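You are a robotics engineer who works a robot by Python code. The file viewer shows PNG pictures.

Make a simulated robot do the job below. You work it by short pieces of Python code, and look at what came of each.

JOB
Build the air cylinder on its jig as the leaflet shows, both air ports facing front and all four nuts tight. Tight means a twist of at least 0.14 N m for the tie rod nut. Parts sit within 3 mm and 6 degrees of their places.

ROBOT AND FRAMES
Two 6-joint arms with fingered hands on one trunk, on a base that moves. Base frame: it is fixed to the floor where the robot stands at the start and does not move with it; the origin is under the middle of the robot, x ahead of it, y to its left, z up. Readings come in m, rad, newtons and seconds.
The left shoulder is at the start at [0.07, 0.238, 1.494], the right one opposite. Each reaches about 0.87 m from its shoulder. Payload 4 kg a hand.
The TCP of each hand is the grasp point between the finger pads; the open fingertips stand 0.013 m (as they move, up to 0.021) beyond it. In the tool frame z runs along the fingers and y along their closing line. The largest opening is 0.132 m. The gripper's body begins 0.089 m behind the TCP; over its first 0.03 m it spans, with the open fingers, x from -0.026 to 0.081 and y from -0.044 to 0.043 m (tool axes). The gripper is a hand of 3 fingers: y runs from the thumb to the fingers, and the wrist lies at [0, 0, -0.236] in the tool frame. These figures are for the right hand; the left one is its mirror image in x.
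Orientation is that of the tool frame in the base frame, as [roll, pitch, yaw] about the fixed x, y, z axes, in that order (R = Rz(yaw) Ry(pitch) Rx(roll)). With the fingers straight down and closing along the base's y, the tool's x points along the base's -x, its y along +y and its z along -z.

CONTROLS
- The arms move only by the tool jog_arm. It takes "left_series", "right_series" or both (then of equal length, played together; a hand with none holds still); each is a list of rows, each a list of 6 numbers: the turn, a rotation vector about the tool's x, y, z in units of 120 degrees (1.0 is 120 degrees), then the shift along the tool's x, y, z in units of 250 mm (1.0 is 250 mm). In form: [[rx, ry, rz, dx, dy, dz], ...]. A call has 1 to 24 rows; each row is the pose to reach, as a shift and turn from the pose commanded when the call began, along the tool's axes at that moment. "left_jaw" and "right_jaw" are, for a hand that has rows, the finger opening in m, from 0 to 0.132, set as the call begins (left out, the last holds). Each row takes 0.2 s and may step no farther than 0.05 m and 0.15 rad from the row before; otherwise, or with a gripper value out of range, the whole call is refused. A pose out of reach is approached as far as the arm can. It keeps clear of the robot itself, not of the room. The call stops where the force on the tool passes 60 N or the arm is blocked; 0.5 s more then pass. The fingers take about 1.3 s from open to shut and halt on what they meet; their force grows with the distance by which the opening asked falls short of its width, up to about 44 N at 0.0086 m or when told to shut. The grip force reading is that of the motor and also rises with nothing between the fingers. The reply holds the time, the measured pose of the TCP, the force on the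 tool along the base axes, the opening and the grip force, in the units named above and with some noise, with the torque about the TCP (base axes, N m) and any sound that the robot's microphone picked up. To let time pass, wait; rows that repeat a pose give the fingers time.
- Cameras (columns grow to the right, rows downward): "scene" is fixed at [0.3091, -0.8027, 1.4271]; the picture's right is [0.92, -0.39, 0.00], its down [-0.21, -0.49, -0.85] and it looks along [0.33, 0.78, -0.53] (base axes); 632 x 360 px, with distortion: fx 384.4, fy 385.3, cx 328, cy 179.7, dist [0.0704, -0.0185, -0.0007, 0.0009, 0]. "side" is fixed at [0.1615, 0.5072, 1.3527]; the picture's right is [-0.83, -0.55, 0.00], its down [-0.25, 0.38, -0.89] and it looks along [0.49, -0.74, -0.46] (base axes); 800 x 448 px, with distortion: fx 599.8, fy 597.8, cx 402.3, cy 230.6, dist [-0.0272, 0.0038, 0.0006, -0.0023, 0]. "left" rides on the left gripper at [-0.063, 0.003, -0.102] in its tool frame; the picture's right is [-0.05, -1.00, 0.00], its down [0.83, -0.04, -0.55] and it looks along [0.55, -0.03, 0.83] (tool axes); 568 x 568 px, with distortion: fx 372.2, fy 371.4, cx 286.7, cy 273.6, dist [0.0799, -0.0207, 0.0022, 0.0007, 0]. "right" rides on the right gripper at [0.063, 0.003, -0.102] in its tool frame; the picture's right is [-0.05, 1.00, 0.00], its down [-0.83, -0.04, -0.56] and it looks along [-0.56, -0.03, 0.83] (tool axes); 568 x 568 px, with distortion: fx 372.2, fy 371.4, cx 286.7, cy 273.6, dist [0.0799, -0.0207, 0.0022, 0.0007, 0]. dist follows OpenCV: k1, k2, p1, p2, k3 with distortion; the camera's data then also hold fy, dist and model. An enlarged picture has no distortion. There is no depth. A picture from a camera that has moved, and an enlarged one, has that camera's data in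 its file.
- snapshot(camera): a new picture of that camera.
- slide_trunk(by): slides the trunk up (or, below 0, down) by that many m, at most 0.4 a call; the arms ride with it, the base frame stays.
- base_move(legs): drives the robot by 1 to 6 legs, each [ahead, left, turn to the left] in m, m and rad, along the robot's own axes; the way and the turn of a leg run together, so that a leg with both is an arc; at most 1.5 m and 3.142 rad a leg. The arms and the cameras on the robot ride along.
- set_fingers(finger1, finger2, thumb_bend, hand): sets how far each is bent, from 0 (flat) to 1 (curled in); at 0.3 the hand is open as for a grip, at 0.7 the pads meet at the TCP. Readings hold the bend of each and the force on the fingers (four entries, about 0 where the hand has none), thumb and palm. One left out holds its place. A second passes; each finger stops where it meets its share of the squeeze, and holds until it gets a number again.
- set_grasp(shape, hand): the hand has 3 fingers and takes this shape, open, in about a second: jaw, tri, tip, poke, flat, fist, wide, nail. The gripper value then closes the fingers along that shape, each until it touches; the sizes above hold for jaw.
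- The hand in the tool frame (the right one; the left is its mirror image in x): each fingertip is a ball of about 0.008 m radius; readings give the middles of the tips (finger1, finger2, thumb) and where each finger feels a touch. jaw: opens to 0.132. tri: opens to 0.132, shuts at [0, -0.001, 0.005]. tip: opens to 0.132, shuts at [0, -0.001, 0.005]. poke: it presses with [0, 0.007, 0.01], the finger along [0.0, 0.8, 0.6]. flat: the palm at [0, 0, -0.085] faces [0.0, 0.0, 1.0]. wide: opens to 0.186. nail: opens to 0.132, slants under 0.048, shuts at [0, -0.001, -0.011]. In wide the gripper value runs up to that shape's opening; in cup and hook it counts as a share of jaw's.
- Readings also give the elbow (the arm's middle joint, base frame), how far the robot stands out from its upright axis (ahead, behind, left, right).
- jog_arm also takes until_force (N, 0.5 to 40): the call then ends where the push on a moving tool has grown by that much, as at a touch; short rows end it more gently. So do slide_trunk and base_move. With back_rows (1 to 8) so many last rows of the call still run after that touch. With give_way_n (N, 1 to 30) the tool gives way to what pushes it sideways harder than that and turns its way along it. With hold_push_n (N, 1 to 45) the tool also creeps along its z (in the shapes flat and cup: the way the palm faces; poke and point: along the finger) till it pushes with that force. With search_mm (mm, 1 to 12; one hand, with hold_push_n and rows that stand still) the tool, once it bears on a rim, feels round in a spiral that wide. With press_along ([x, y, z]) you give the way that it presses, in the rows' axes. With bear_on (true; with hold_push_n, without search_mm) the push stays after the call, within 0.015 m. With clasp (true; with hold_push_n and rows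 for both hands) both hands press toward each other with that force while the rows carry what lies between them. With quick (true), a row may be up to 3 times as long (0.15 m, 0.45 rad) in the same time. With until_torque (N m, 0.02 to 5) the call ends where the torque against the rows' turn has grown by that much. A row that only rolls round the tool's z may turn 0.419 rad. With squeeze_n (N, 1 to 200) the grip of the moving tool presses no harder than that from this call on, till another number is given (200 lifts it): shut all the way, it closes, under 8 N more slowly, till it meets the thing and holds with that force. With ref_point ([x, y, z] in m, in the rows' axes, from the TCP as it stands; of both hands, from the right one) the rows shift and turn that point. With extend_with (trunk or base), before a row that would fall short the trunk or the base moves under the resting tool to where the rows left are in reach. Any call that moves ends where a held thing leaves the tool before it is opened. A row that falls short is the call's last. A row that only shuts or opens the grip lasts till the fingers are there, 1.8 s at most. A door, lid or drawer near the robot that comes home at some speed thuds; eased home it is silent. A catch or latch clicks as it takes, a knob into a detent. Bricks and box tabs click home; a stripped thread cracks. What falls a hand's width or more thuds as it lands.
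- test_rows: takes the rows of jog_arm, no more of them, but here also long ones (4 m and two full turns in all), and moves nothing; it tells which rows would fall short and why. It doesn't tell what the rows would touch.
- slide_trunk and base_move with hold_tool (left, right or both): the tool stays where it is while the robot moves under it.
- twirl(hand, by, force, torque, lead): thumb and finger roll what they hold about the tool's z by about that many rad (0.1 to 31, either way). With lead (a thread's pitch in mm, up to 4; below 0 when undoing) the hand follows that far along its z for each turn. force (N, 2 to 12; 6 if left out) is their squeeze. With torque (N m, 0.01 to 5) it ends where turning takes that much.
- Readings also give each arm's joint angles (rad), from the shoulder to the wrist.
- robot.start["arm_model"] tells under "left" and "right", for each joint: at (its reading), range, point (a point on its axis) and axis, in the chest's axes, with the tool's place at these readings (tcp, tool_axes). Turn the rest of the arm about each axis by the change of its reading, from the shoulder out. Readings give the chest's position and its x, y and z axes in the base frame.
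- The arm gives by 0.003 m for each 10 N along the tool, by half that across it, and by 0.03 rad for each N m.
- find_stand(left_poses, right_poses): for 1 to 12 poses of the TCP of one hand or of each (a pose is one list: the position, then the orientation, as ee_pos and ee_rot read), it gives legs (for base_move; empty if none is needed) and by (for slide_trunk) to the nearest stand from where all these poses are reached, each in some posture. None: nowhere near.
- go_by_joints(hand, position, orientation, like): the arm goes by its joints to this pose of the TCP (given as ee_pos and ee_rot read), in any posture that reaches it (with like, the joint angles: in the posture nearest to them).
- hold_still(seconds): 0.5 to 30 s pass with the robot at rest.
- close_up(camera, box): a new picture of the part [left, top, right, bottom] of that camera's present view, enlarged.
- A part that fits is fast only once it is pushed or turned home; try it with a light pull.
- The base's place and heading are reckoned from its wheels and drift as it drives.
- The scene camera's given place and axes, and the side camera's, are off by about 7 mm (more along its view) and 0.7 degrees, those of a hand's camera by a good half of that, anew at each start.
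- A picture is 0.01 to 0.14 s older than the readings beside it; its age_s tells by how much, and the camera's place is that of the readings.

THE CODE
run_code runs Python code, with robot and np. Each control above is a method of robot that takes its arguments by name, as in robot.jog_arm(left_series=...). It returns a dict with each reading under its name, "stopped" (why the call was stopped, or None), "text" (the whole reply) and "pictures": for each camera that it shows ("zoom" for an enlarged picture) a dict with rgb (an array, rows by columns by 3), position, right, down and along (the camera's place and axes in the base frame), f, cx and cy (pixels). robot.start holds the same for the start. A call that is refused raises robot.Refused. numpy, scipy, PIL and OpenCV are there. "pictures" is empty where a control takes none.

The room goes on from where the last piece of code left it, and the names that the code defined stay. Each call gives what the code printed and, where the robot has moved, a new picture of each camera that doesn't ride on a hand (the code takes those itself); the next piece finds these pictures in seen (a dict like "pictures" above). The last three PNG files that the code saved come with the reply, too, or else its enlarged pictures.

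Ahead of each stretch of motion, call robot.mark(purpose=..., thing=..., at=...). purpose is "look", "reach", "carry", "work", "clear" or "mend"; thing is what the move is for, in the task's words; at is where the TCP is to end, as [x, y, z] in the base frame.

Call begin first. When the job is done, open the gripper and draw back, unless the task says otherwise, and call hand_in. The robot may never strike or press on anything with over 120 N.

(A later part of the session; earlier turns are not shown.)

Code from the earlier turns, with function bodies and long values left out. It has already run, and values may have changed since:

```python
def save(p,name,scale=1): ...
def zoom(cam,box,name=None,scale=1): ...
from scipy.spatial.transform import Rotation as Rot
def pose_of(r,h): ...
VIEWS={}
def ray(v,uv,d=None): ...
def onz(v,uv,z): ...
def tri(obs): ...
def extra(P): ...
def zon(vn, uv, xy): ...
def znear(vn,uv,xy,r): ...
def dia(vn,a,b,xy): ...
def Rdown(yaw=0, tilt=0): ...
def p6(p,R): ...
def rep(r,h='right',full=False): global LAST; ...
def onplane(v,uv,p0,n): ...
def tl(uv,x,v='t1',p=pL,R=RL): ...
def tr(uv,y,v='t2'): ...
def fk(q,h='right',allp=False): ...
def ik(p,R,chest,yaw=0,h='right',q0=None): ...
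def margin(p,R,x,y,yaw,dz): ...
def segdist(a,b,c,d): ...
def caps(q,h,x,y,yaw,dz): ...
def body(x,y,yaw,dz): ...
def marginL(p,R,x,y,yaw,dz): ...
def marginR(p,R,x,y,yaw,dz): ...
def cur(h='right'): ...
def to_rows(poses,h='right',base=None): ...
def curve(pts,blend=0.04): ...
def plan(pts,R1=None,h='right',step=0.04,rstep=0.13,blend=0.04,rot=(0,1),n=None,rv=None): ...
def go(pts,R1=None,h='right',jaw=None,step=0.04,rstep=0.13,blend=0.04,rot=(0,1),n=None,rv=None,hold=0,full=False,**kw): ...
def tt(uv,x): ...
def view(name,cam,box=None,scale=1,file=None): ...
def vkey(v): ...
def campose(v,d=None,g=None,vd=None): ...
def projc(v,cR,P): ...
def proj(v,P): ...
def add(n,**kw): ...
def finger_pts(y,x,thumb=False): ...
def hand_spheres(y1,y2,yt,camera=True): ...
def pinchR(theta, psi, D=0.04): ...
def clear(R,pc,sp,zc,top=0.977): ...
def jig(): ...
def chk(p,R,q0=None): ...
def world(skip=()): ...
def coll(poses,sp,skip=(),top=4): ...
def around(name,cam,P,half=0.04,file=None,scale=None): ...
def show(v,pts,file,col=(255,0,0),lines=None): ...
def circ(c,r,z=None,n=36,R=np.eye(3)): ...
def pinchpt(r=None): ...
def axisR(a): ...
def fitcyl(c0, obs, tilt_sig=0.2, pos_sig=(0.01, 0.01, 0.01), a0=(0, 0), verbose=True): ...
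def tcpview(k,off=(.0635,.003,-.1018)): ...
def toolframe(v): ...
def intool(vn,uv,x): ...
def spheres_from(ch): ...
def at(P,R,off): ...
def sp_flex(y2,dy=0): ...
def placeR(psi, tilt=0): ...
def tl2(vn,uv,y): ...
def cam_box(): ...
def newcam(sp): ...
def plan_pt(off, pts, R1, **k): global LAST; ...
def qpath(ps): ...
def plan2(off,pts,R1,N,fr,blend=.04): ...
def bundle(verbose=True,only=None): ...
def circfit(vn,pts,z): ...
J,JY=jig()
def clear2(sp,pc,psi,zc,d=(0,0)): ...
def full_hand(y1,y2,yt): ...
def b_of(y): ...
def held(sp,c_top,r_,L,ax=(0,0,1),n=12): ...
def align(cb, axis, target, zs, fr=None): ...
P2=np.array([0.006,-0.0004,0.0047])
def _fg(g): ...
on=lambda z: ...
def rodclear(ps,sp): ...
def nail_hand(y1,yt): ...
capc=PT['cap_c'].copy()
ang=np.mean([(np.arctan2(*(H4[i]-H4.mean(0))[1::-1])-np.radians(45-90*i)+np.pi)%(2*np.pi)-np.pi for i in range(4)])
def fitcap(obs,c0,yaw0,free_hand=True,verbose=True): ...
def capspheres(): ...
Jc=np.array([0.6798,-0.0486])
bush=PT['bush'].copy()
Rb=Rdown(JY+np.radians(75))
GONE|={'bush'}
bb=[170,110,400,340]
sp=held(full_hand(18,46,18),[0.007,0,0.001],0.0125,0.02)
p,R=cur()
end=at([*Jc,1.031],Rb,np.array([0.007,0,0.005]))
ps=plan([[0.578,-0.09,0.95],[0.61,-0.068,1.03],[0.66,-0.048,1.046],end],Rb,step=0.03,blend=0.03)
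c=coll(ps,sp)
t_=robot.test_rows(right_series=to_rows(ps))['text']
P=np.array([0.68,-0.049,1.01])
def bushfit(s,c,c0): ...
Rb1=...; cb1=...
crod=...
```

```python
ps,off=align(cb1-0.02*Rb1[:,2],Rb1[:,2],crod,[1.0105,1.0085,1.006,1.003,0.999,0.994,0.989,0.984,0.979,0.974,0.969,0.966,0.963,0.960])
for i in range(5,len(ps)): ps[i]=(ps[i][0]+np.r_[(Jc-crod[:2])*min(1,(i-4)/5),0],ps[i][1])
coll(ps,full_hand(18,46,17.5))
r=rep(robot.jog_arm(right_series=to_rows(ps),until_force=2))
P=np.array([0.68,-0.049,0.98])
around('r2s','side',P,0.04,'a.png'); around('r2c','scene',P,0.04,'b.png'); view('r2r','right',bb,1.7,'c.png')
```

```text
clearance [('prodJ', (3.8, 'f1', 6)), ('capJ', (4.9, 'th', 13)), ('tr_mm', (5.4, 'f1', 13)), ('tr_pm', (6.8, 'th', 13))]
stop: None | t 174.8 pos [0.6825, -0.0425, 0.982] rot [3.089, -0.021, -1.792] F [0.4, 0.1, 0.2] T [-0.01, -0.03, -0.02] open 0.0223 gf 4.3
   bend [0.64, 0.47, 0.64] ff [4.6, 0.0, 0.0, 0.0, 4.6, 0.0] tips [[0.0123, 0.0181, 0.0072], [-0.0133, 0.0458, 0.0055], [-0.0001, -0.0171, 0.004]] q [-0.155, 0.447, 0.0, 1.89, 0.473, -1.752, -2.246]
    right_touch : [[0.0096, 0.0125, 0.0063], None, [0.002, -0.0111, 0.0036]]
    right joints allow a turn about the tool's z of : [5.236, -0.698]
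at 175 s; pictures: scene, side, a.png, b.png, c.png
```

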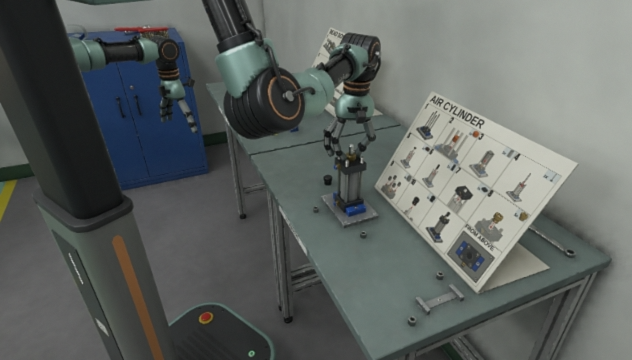

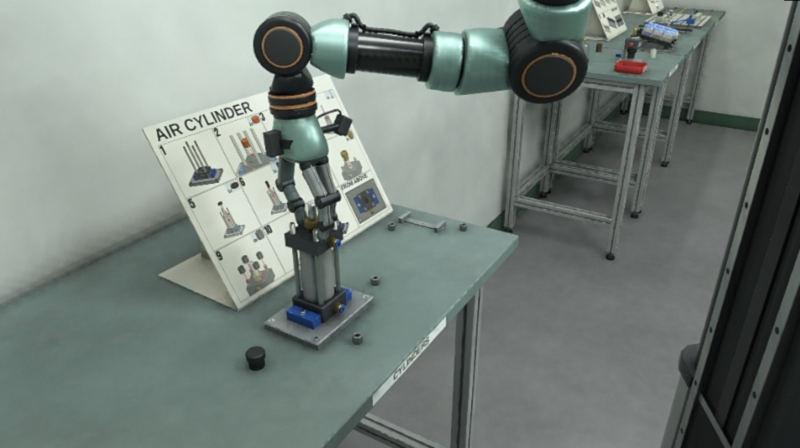

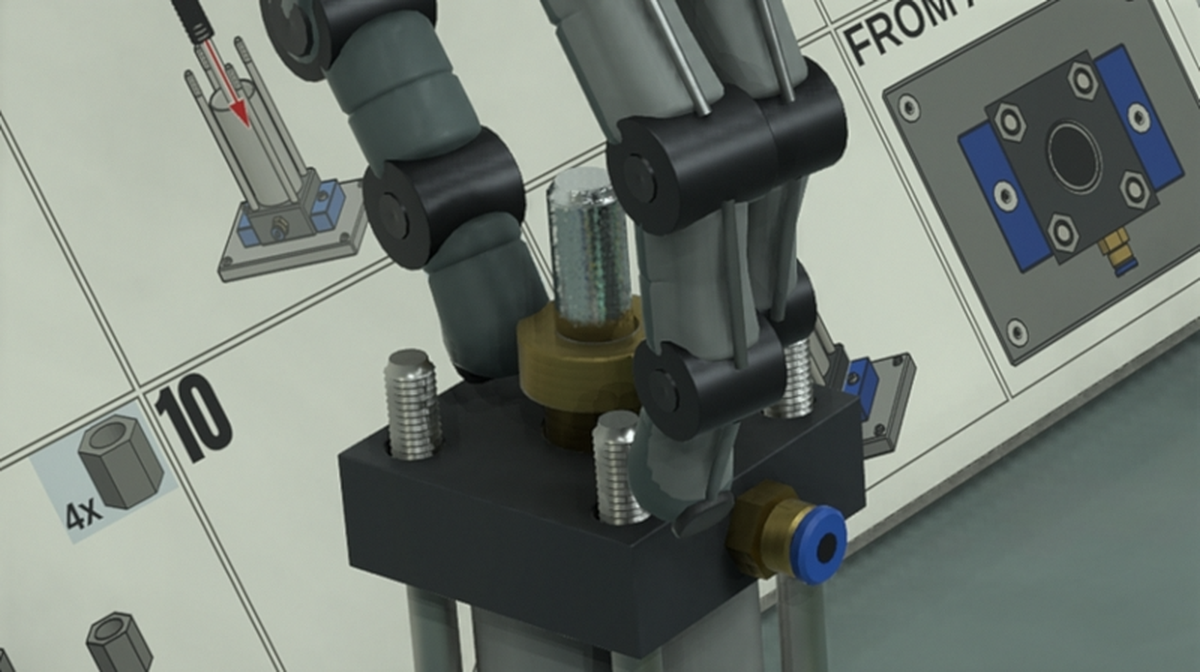

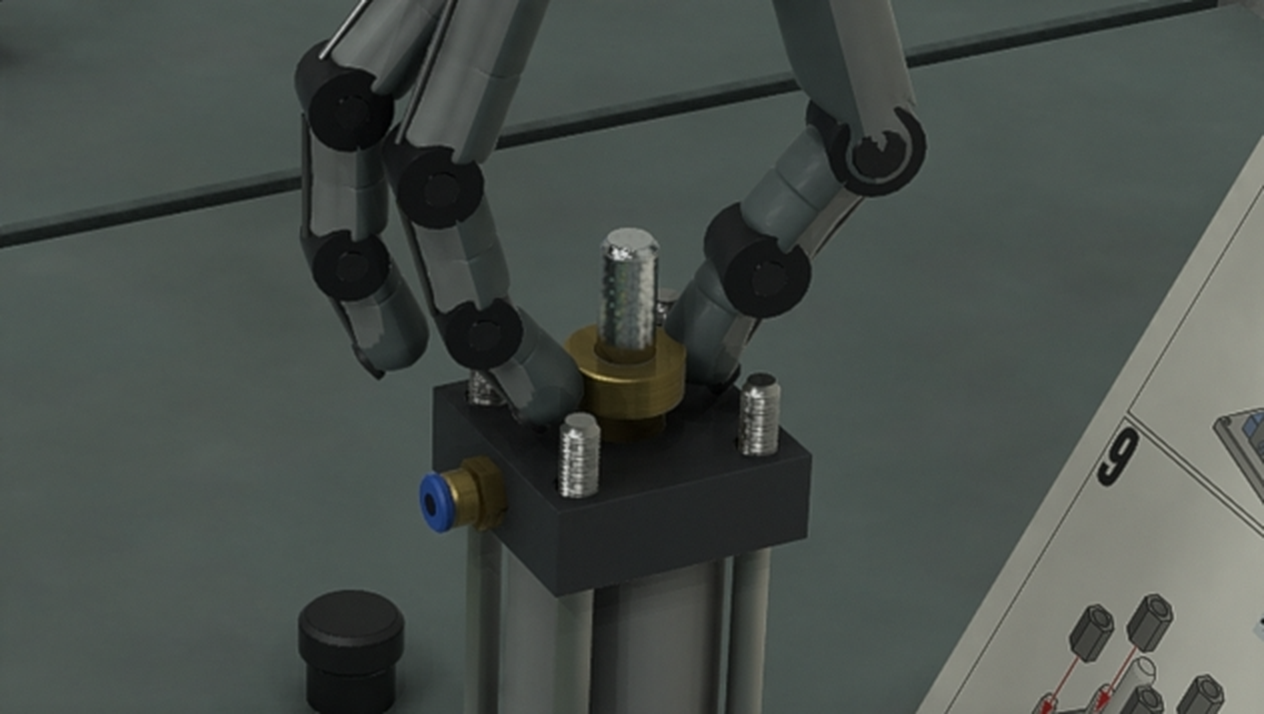

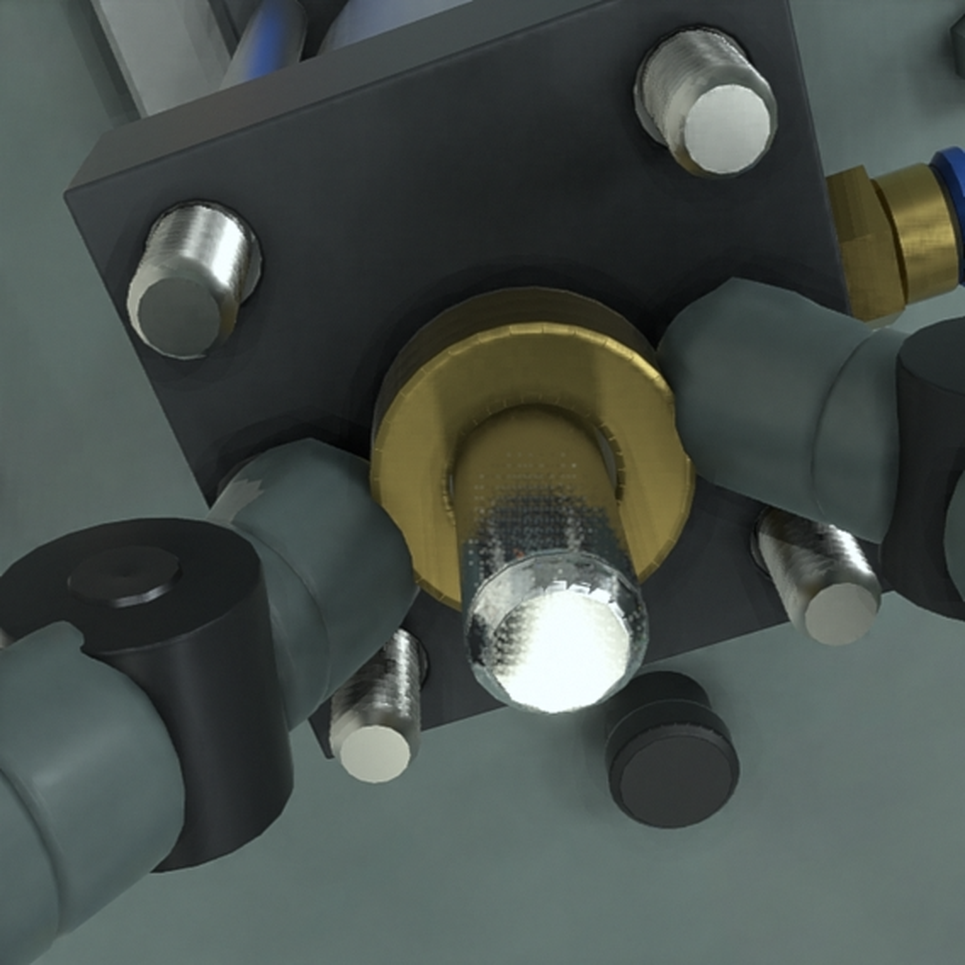

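```python
robot.mark(purpose='clear',thing='brass bush',at=[0.6825,-0.0425,0.982])
r=rep(robot.set_fingers(finger1=b_of(26),thumb_bend=b_of(26.5),hand='right'))
around('r3s','side',P,0.04,'a.png'); around('r3c','scene',P,0.04,'b.png'); view('r3r','right',bb,1.7,'c.png')
for n_,f_ in(('r3s','a.png'),('r3c','b.png')): show(n_,[],f_,lines=[circ([*Jc,0.9731],0.0125),circ([*Jc,0.9641],0.0125)])
```

```text
stop: None | t 175.8 pos [0.6823, -0.0424, 0.9823] rot [3.089, -0.021, -1.792] F [0.2, 0.0, 1.2] T [0.03, 0.05, -0.01] open 0.0399 gf 0.2
   bend [0.59, 0.47, 0.58] ff [0.0, 0.0, 0.0, 0.0, 0.1, 0.1] tips [[0.012, 0.0252, 0.0056], [-0.0133, 0.0458, 0.0055], [-0.0008, -0.0277, 0.0045]] q [-0.155, 0.447, 0.0, 1.892, 0.473, -1.754, -2.246]
    left_mean force : [-0.42, -0.14, -0.02]
    right_mean force : [-0.12, 0.04, -0.19]
at 176 s; pictures: scene, side, c.png, a.png, b.png
```

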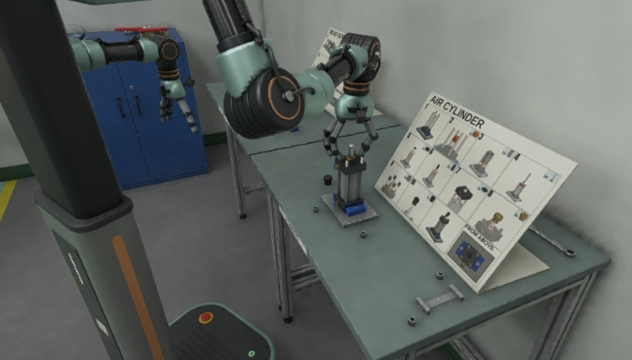

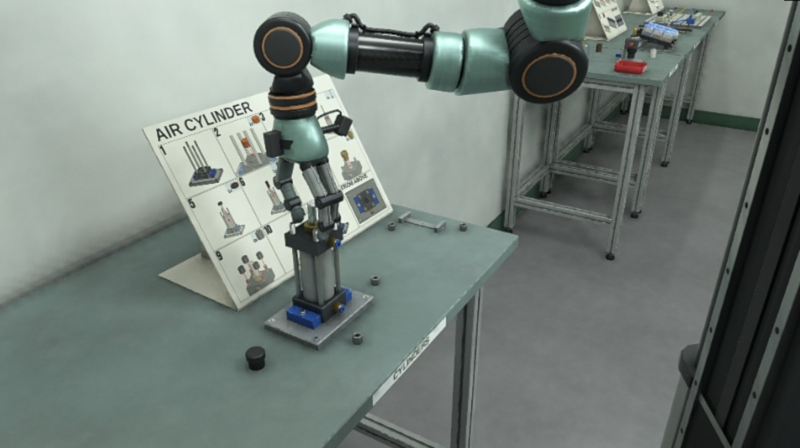

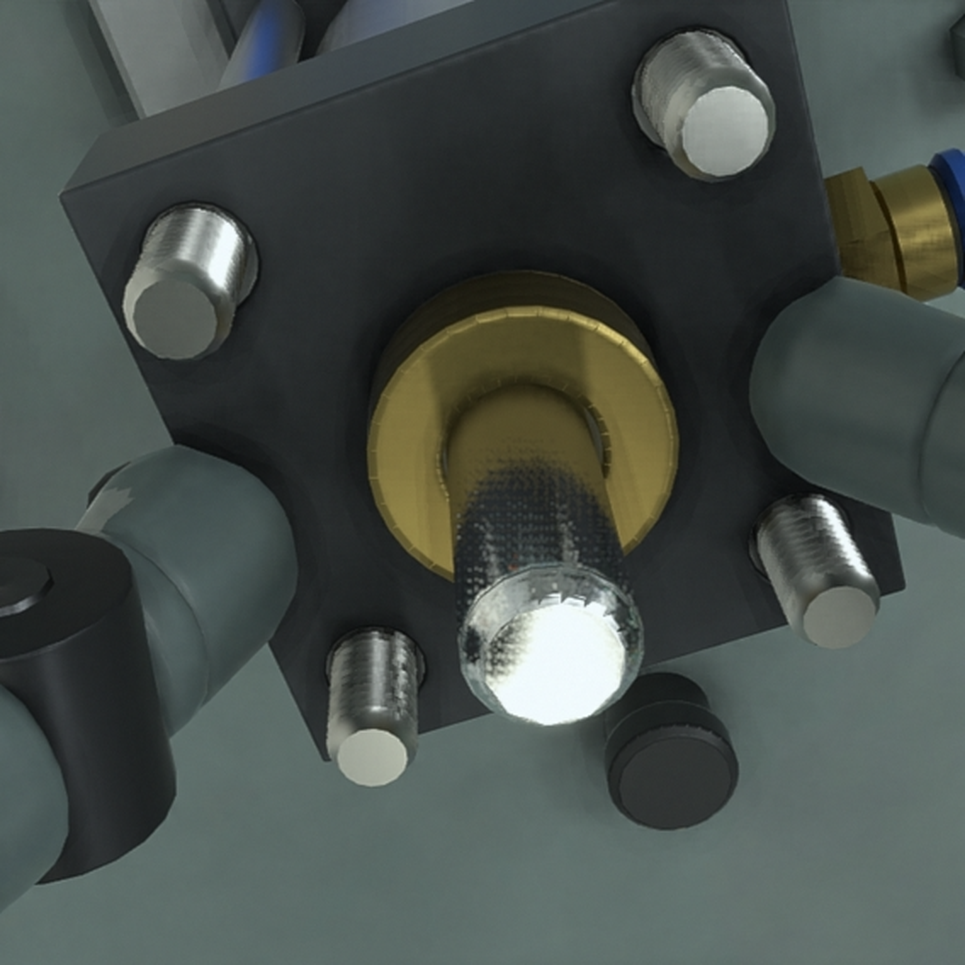

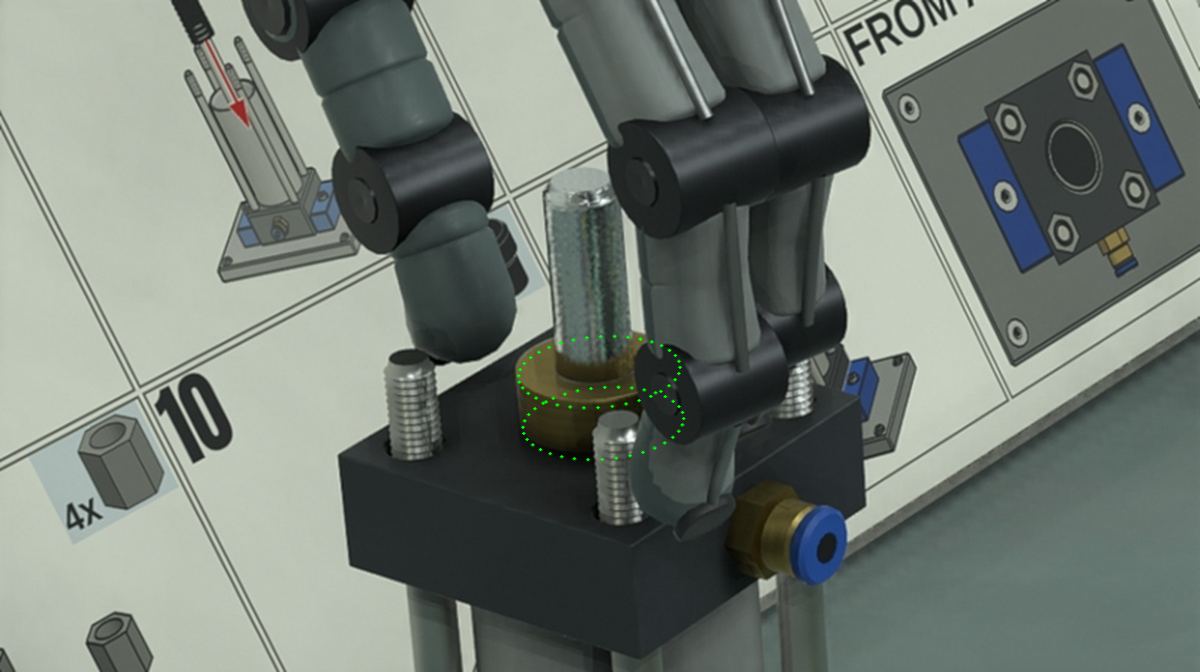

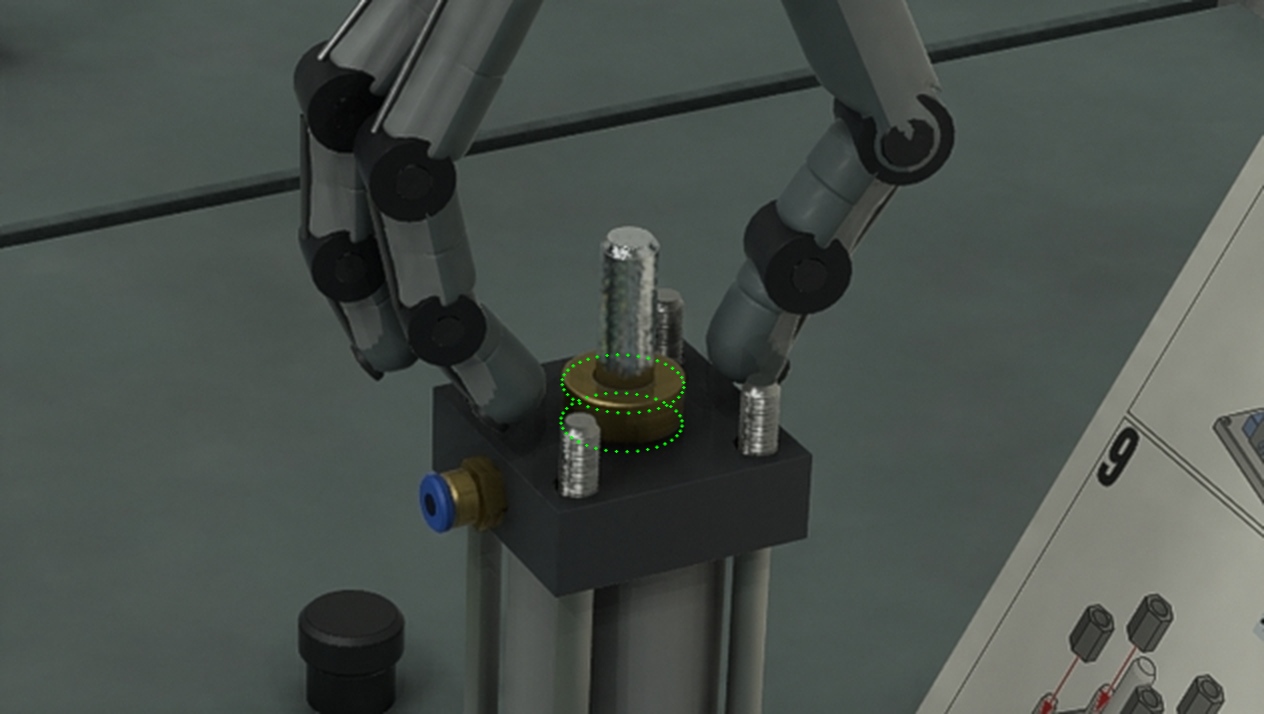

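```python
def crop(name,cam,P,half,file,k=3,gamma=0.6):
    v=around(name,cam,P,0.02)
    u=(proj(v,np.array(P,float))+.5)/v['scale']-.5; h=half*v['f']/np.linalg.norm(np.array(P)-campose(v)[0])
    x0,y0=int(u[0]-1.5*h),int(u[1]-h); x1,y1=int(u[0]+1.5*h),int(u[1]+h); x0=max(x0,0); y0=max(y0,0)
    w=dict(v); w['rgb']=(255*(np.asarray(v['rgb'])[y0:y1,x0:x1]/255.)**gamma).astype('uint8'); w['cx']=v['cx']-x0; w['cy']=v['cy']-y0; w['scale']=1100/w['rgb'].shape[1]; VIEWS[name]=w; show(name,[],file); return w
crop('r4s','side',[*Jc,0.969],0.016,'a.png'); crop('r4c','scene',[*Jc,0.969],0.016,'b.png')
around('r4r','right',[Jc[0],Jc[1]-0.012,0.966],0.012,'c.png'); v=VIEWS['r4r']; v['rgb']=(255*(np.asarray(v['rgb'])/255.)**0.55).astype('uint8'); show('r4r',[],'c.png')
```

```text
at 176 s; pictures: a.png, b.png, c.png
```

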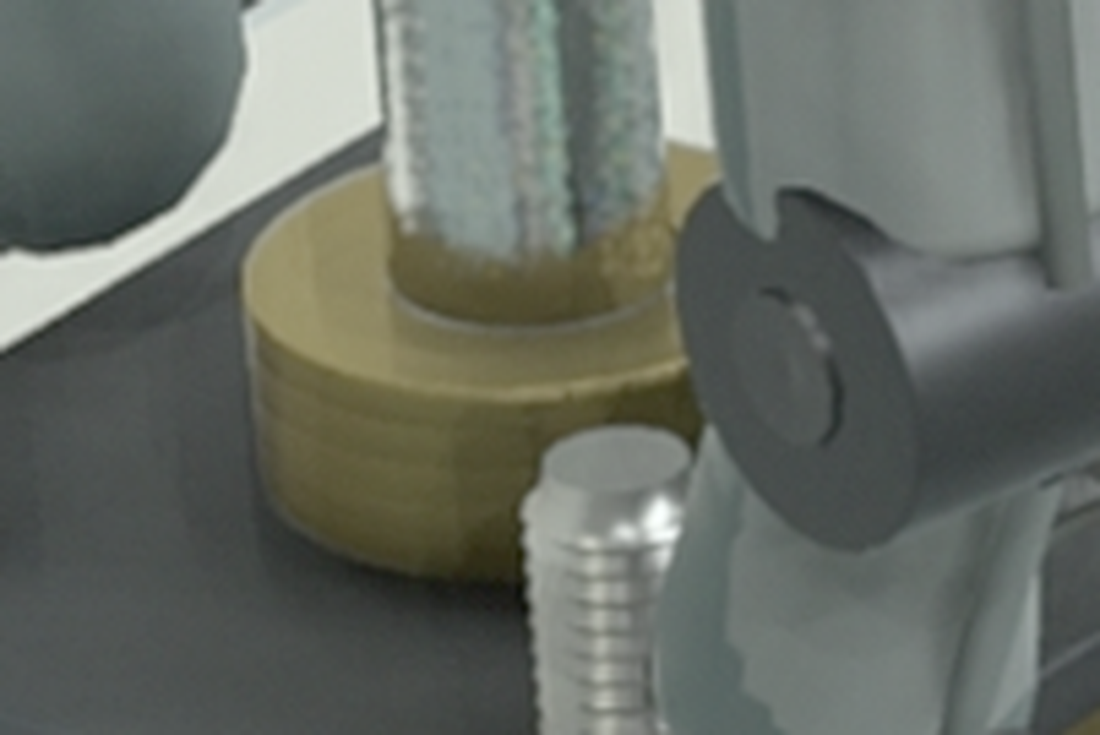

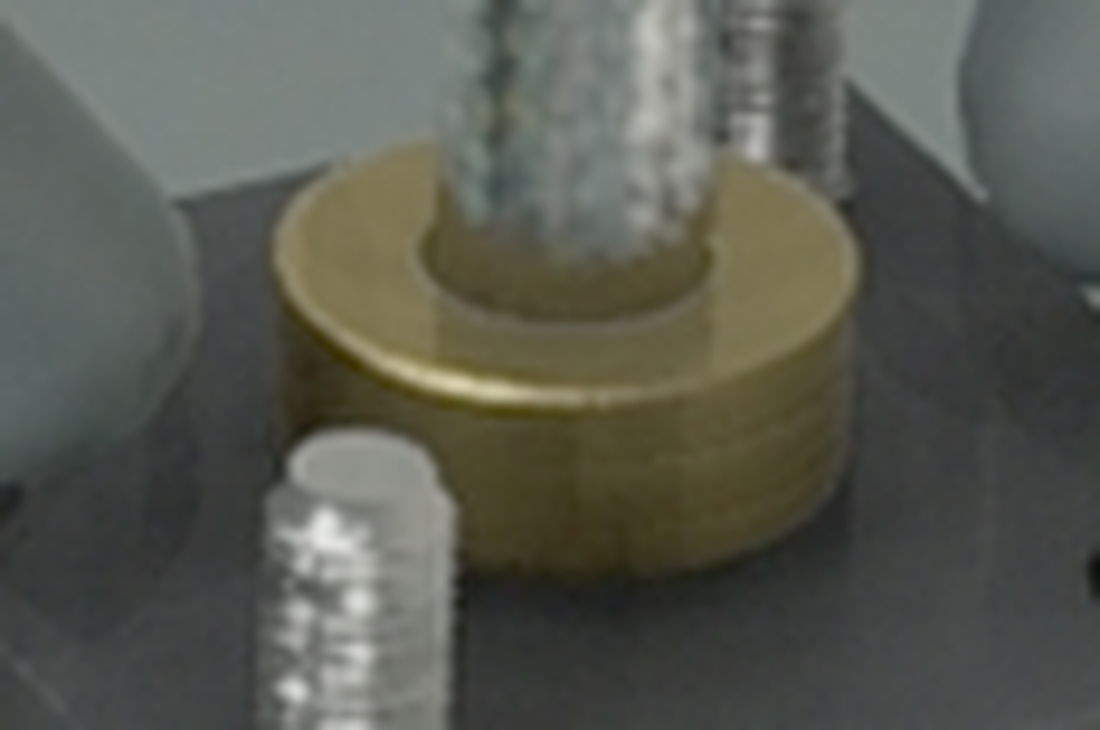

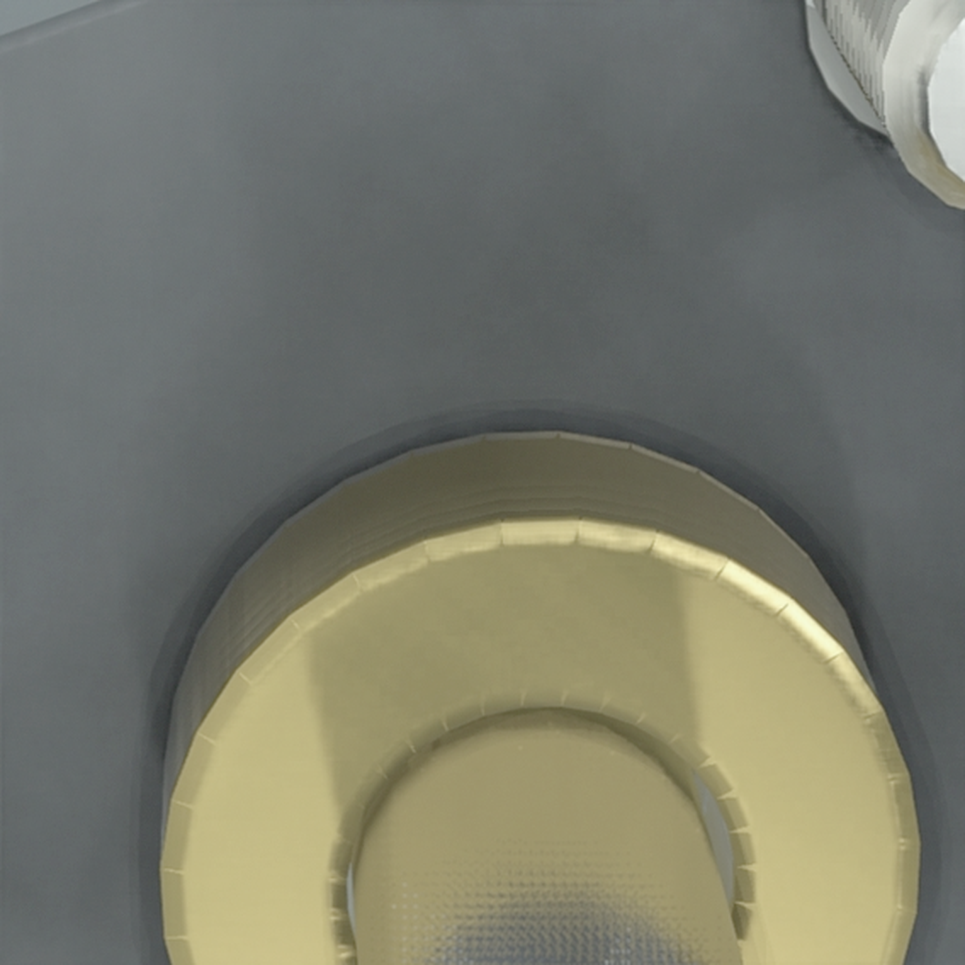

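```python
cbz,Rbz=fitcyl([*Jc,0.9735],[('r4s',('c',0,0.012),[(500,392),(350,368),(650,378),(340,180)]),('r4s',('s',.0124),[(243,290),(260,460)]),('r4s',('c',-0.009,0.0123),[(480,582),(340,556)]),
 ('r4c',('c',0,0.012),[(560,392),(400,366),(750,358),(380,160),(780,180)]),('r4c',('s',.0124),[(274,255),(862,265),(850,450)]),('r4c',('c',-0.009,0.0123),[(580,580),(740,556)])],tilt_sig=.005)
# cap top nearby, from the corners in the same close-ups
print(fitcap({'r3c':{'c_pp':(558,514),'b_pp':(555,597),'c_pm':(433,388),'c_mp':(812,455),'b_mp':(806,538)},'r3s':{'c_pm':(631,544),'b_pm':(638,657),'c_mm':(339,455),'b_mm':(349,566),'b_pp':(865,505)}},np.array([*Jc,0.964]),JY+np.pi,verbose=False)[0])
fitcyl(bush,[('p0s',('c',0,0.012),[(790,432),(790,318)]),('p0s',('s',.0124),[(689,385),(893,382)]),('p0s',('c',-0.009,0.0123),[(790,496)]),('p0c',('c',0,0.012),[(628,358),(628,285)]),('p0c',('s',.0124),[(567,326),(690,325)]),('p0c',('c',-0.009,0.0123),[(629,395)])],tilt_sig=.001)
```

```text
centre [ 0.6801 -0.0482  0.9744] axis [-0.0067  0.005   1.    ] sd mm [0.0933 0.0882 0.0602] sd rad [0.0046 0.0051]
    r4s ('c', 0, 0.012) [-0.06  0.09 -0.28 -0.13]
    r4s ('s', 0.0124) [-0.05 -0.16]
    r4s ('c', -0.009, 0.0123) [-0.06 -0.13]
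    r4c ('c', 0, 0.012) [ 0.06 -0.06  0.24 -0.05 -0.09]
    r4c ('s', 0.0124) [0.23 0.39 0.16]
    r4c ('c', -0.009, 0.0123) [ 0.04 -0.1 ]
cap top [ 0.6798 -0.0481  0.9641] axis [0.0015 0.0028 1.    ] heading -177.78345769486077 hand shift [0. 0. 0.] sd [0.07 0.09 0.07 2.63 2.23 2.29]
[ 0.6798 -0.0481  0.9641]
centre [ 0.5638 -0.1042  0.8387] axis [-0.      0.0001  1.    ] sd mm [0.0899 0.1026 0.09  ] sd rad [0.001 0.001]
    p0s ('c', 0, 0.012) [ 0.06 -0.16]
    p0s ('s', 0.0124) [0.15 0.01]
    p0s ('c', -0.009, 0.0123) [-0.11]
    p0c ('c', 0, 0.012) [0.11 0.13]
    p0c ('s', 0.0124) [ 0.13 -0.  ]
    p0c ('c', -0.009, 0.0123) [-0.1]
at 176 s; pictures: none, as the robot has not moved
```

```python
for vn,f_ in(('n3r','a.png'),('o1r','b.png')):
    v=VIEWS[vn]
    obs={'n3r':{'c_pp':(180,232),'c_pm':(826,195),'c_mm':(774,691),'c_mp':(276,713),'b_pp':(221,166),'b_pm':(779,138)},'o1r':{'c_pp':(178,354),'c_pm':(825,320),'c_mm':(772,812),'c_mp':(275,834),'b_pp':(219,290),'b_pm':(776,259)}}[vn]
    c0_,y0_=(capc+[0,0,.02],ang) if vn=='n3r' else (np.array([*Jc,1.039]),JY+np.pi)
    c_,R_=fitcap({vn:obs},c0_,y0_,free_hand=False,verbose=False)
    u=(proj(v,c_)+.5)/v['scale']; x0,y0=int(u[0]-70),int(u[1]-65)
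    w=dict(v); w['rgb']=np.clip(255*(np.asarray(v['rgb'])[y0:y0+130,x0:x0+140]/110.)**0.5,0,255).astype('uint8'); w['cx']=v['cx']-x0; w['cy']=v['cy']-y0; w['scale']=7; VIEWS[vn+'z']=w
    cir=lambda dz,r_:[c_+R_@np.array([r_*np.cos(a),r_*np.sin(a),dz]) for a in np.linspace(0,2*np.pi,48)]
    show(vn+'z',[],f_,lines=[cir(0,.0092),cir(-0.0097,.0092),cir(-0.011,.0092)] if vn=='o1r' else None)
    if vn=='n3r': cN,RN=c_,R_
```

```text
cap top [ 0.6077 -0.3391  0.8641] axis [ 0.0049 -0.0021  1.    ] heading 53.94182703693608 hand shift [0. 0. 0.] sd [0.09 0.09 0.18 4.84 5.11 2.44]
cap top [ 0.6788 -0.0514  1.0392] axis [0.0069 0.0063 1.    ] heading -177.8691474048339 hand shift [0. 0. 0.] sd [0.09 0.08 0.18 5.49 4.26 2.41]
at 176 s; pictures: a.png, b.png
```

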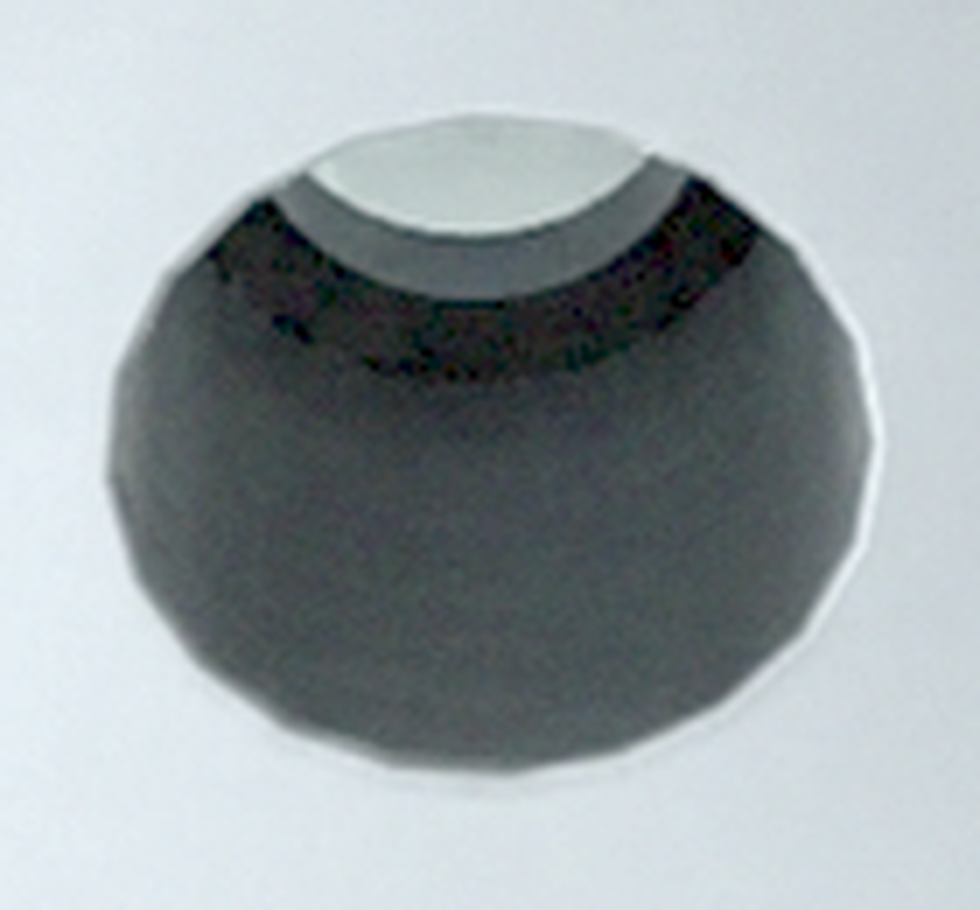

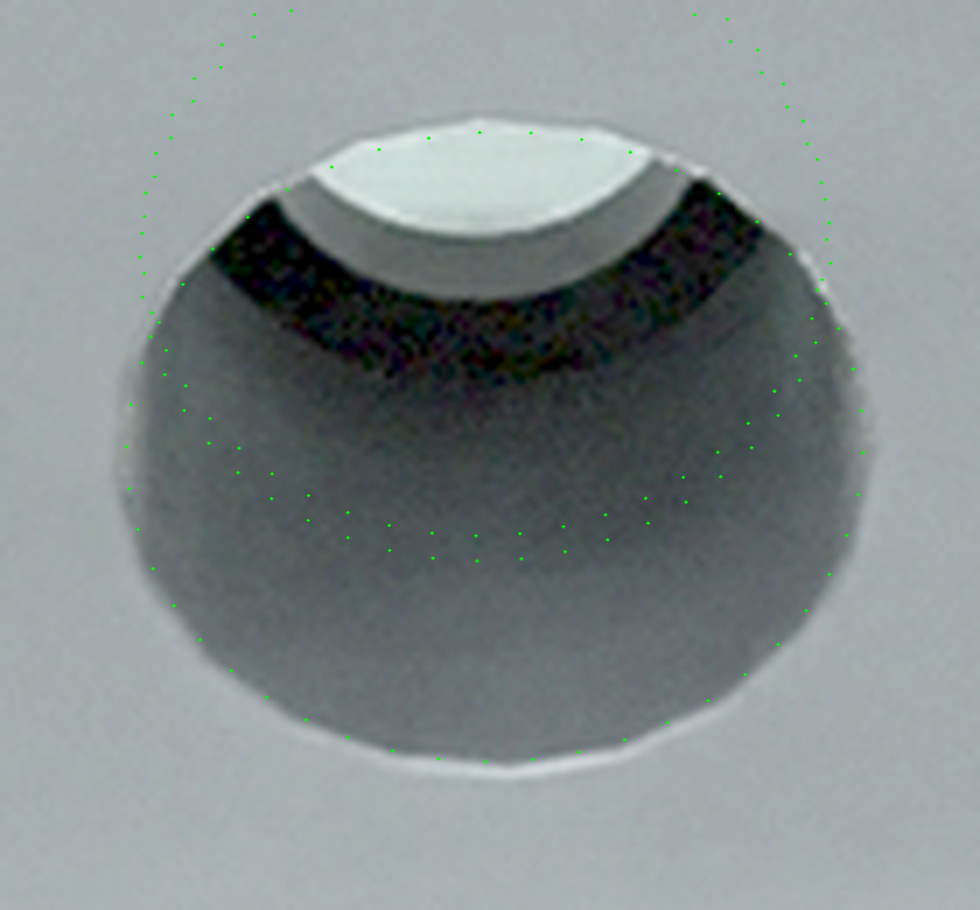

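```python
bz=np.array([0.6801,-0.0483,0.9744])
W=pinchpt(); th=tri({'r3s':(460,305),'r3c':(745,342)}); print(W,th)
err=th-W[2]
Rp=Rb@Rot.from_euler('x',0.02).as_matrix()
tgt=at(bz+[0,0,0.0135]-err*[0.7,0.7,0.7],Rp,np.array([0.006,-0.0005,0.0047]))
print((np.array([[0.012,0.0135,0.0055],[0,-0.014,0.004]])@Rp.T+tgt)+err-bz)
robot.mark(purpose='work',thing='brass bush',at=[float(a) for a in tgt-[0,0,.006]])
r=go([tgt],Rp,n=3,squeeze_n=40)
r=rep(robot.set_fingers(finger1=b_of(12.5),thumb_bend=b_of(12.5),hand='right'))
around('r5s','side',P,0.04,'a.png'); around('r5c','scene',P,0.04,'b.png'); view('r5r','right',bb,1.7,'c.png')
```

```text
[[ 0.6548 -0.0486  0.9783]
 [ 0.6403 -0.0194  0.9789]
 [ 0.7092 -0.0478  0.9763]] [ 0.7079 -0.0483  0.977 ]
[[-0.0154 -0.0029  0.0126]
 [ 0.0141  0.0027  0.0147]]
stop: None | t 176.7 pos [0.681, -0.0429, 0.9921] rot [-3.126, -0.006, -1.792] F [-0.3, -0.3, -0.2] T [-0.01, 0.01, 0.04] open 0.0398 gf 0.1
   bend [0.59, 0.47, 0.59] ff [0.0, 0.0, 0.0, 0.0, 0.1, 0.0] tips [[0.012, 0.0252, 0.0056], [-0.0133, 0.0458, 0.0055], [0.0002, -0.0268, 0.0047]] q [-0.199, 0.449, 0.0, 1.969, 0.428, -1.728, -2.22]
    right joints allow a turn about the tool's z of : [5.236, -0.698]
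stop: None | t 177.6 pos [0.6817, -0.0421, 0.9921] rot [-3.126, -0.008, -1.792] F [-0.2, 0.7, -1.1] T [-0.04, 0.03, 0.01] open 0.0144 gf 0.0
   bend [0.67, 0.47, 0.67] ff [0.0, 0.0, 0.0, 0.0, 0.0, 0.0] tips [[0.0116, 0.0129, 0.0051], [-0.0133, 0.0458, 0.0055], [0.0001, -0.0137, 0.0039]] q [-0.197, 0.449, 0.0, 1.967, 0.428, -1.728, -2.22]
    left_mean force : [-0.24, -0.04, 0.36]
    right_mean force : [0.02, 0.05, -0.14]
at 178 s; pictures: scene, side, a.png, b.png, c.png
```

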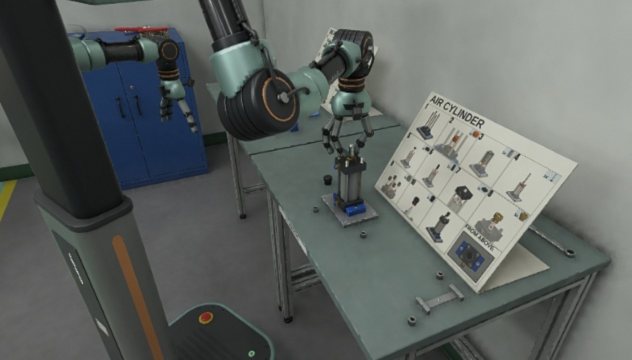

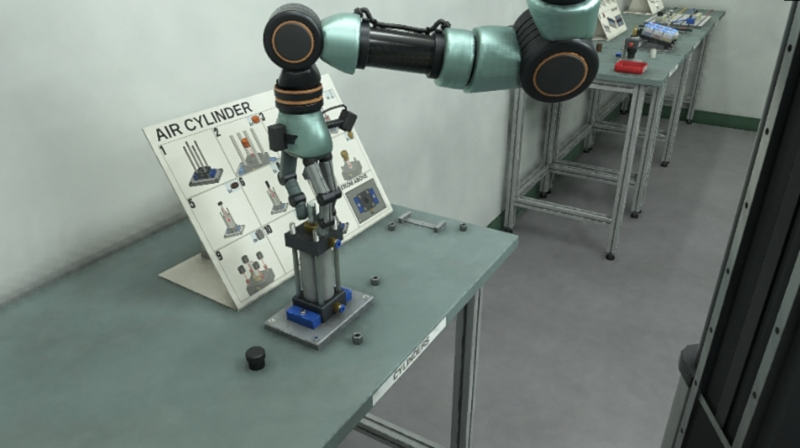

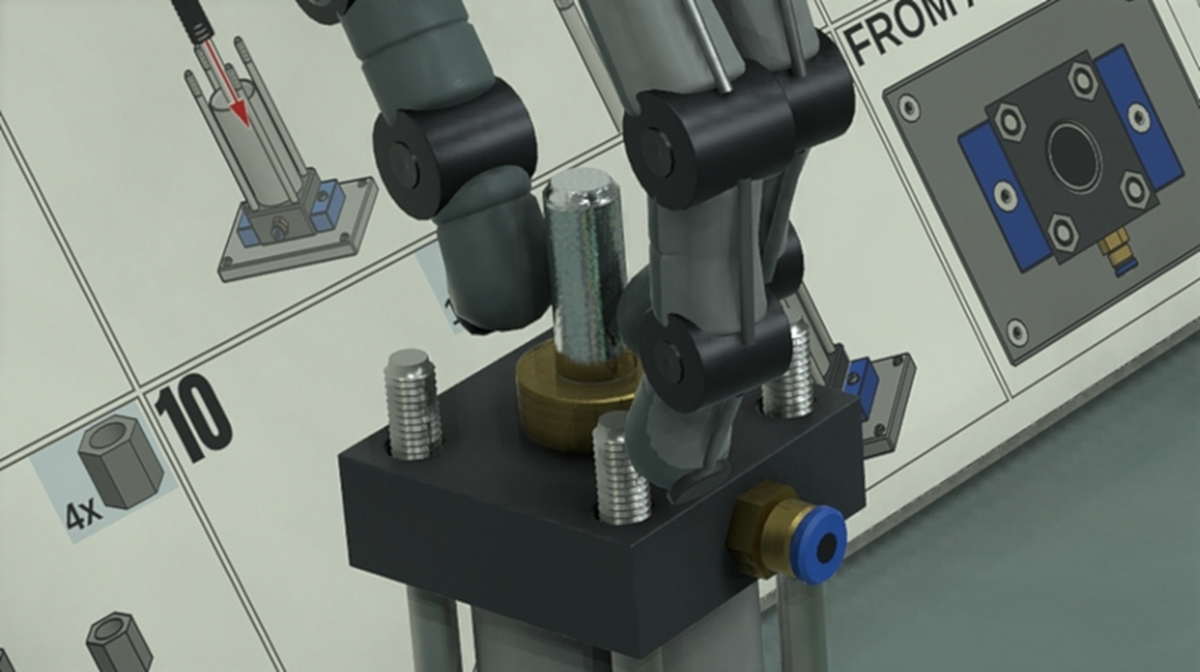

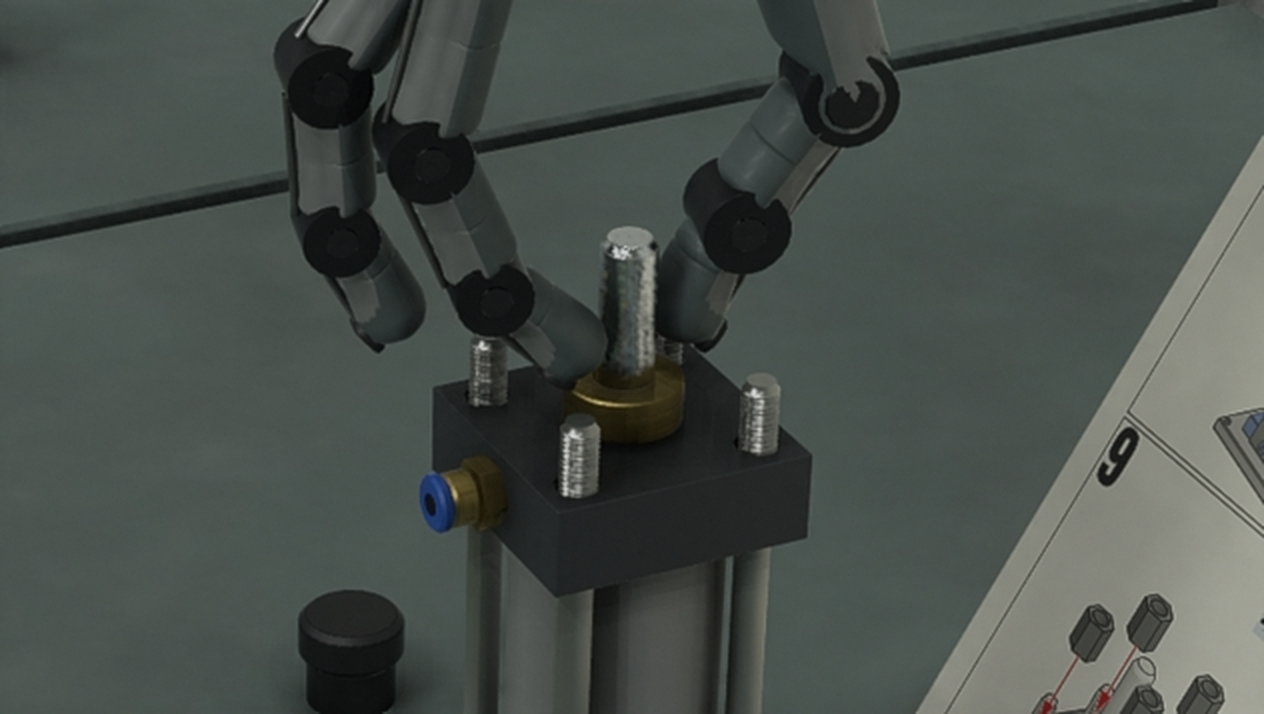

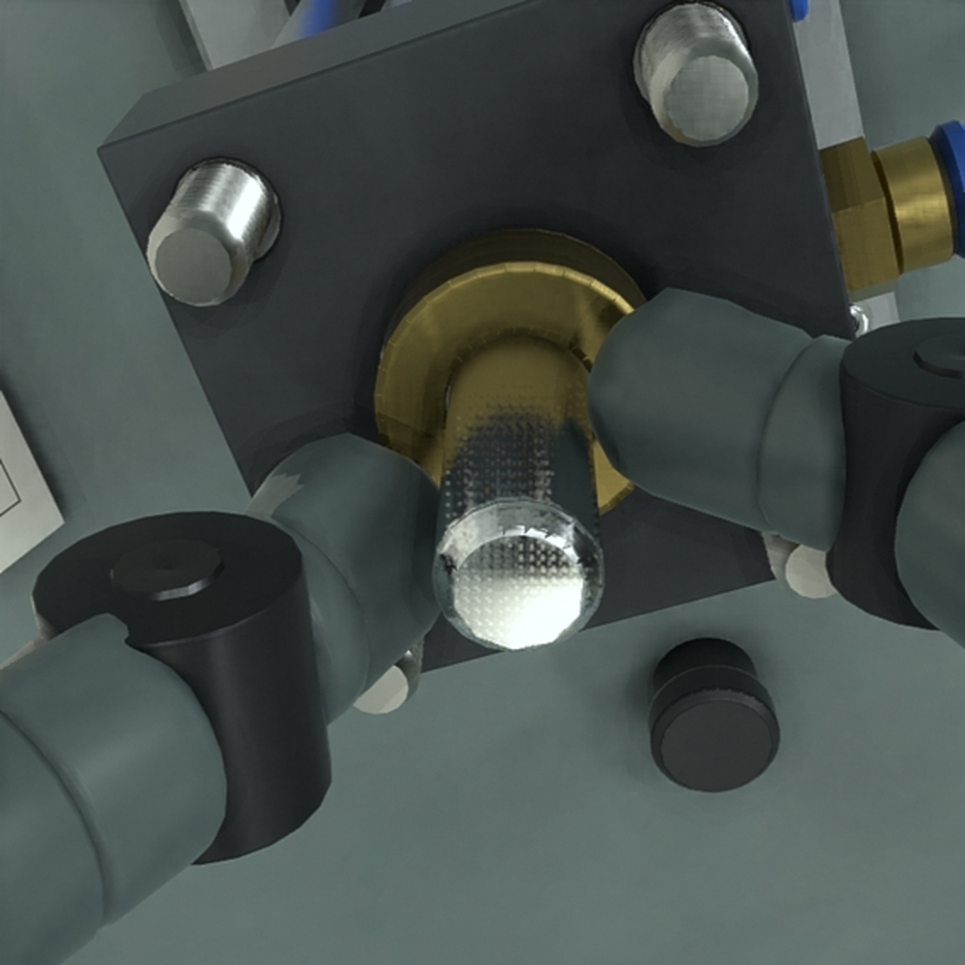

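```python
p,R=cur(); ps=[(p+[0,0,-z],R) for z in (0.003,0.005,0.007,0.009,0.0105,0.012,0.0135,0.015,0.0165,0.018)]
r=rep(robot.jog_arm(right_series=to_rows(ps),until_force=20),full=True)
around('r6s','side',P,0.04,'a.png'); around('r6c','scene',P,0.04,'b.png'); view('r6r','right',bb,1.7,'c.png')
for n_,f_ in(('r6s','a.png'),('r6c','b.png')): show(n_,[],f_,lines=[circ([*bz[:2],0.9731],0.012),circ([*bz[:2],0.9641],0.0123)])
```

```text
stop: stopped in row 8 (right hand): the force on the tool changed by as much as was asked; the commanded pose now lies on the row's line, as far along as the tool got | t 179.8 pos [0.6826, -0.0422, 0.9862] rot [-3.126, -0.006, -1.79] F [-0.3, 0.6, -0.5] T [-0.01, 0.0, -0.01] open 0.0219 gf 0.2
   bend [0.61, 0.47, 0.67] ff [0.1, 0.1, 0.0, 0.1, 0.1, 0.0] tips [[0.012, 0.0217, 0.0083], [-0.0133, 0.0458, 0.0055], [0.0001, -0.0137, 0.0039]] q [-0.199, 0.44, 0.0, 1.953, 0.419, -1.714, -2.232]
    right joints allow a turn about the tool's z of : [5.236, -0.698]
    heard : snap
    stopped in row 8 (right hand) : the force on the tool changed by as much as was asked; the commanded pose now lies on the row's line, as far along as the tool got
clock: 179.8
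left_ee_pos: [0.3165, 0.4983, 0.9012]
left_ee_rot: [3.139, -0.003, -2.608]
left_force: [0.0, -0.1, -0.7]
left_ft_torque: [-0.02, 0.01, -0.01]
left_opening: 0.1321
left_grasp_force: 0.0
left_shape: jaw
left_bend: [0.3, 0.3, 0.3]
left_finger forces: [0.0, 0.0, 0.1, 0.0, 0.0, 0.0]
left_fingertips: [[-0.012, 0.074, 0.0052], [0.0118, 0.0739, 0.0054], [-0.0001, -0.0751, 0.0041]]
left_joint angles: [-0.307, 0.272, 0.0, 1.81, 0.26, -1.494, 1.635]
left_elbow: [0.0399, 0.3505, 1.1894]
right_ee_pos: [0.6826, -0.0422, 0.9862]
right_ee_rot: [-3.126, -0.006, -1.79]
right_force: [-0.3, 0.6, -0.5]
right_ft_torque: [-0.01, 0.0, -0.01]
right_opening: 0.0219
right_grasp_force: 0.2
right_shape: fingers
right_bend: [0.61, 0.47, 0.67]
right_finger forces: [0.1, 0.1, 0.0, 0.1, 0.1, 0.0]
right_fingertips: [[0.012, 0.0217, 0.0083], [-0.0133, 0.0458, 0.0055], [0.0001, -0.0137, 0.0039]]
right_joint angles: [-0.199, 0.44, 0.0, 1.953, 0.419, -1.714, -2.232]
right_elbow: [0.4289, -0.2338, 1.2027]
right joints allow a turn about the tool's z of: [5.236, -0.698]
trunk travel left (down, up): [-0.94, 0.0]
robot x, y, heading: [0.2033, 0.0697, 0.532]
stands out: [0.409, 0.261, 0.394, 0.442]
chest position: [0.2025, 0.0697, 1.4941]
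chest axes: [[0.8621, 0.5067, -0.0015], [-0.5067, 0.8621, 0.0005], [0.0016, 0.0004, 1.0]]
heard: snap
stopped in row 8 (right hand): the force on the tool changed by as much as was asked; the commanded pose now lies on the row's line, as far along as the tool got
at 180 s; pictures: scene, side, c.png, a.png, b.png
```

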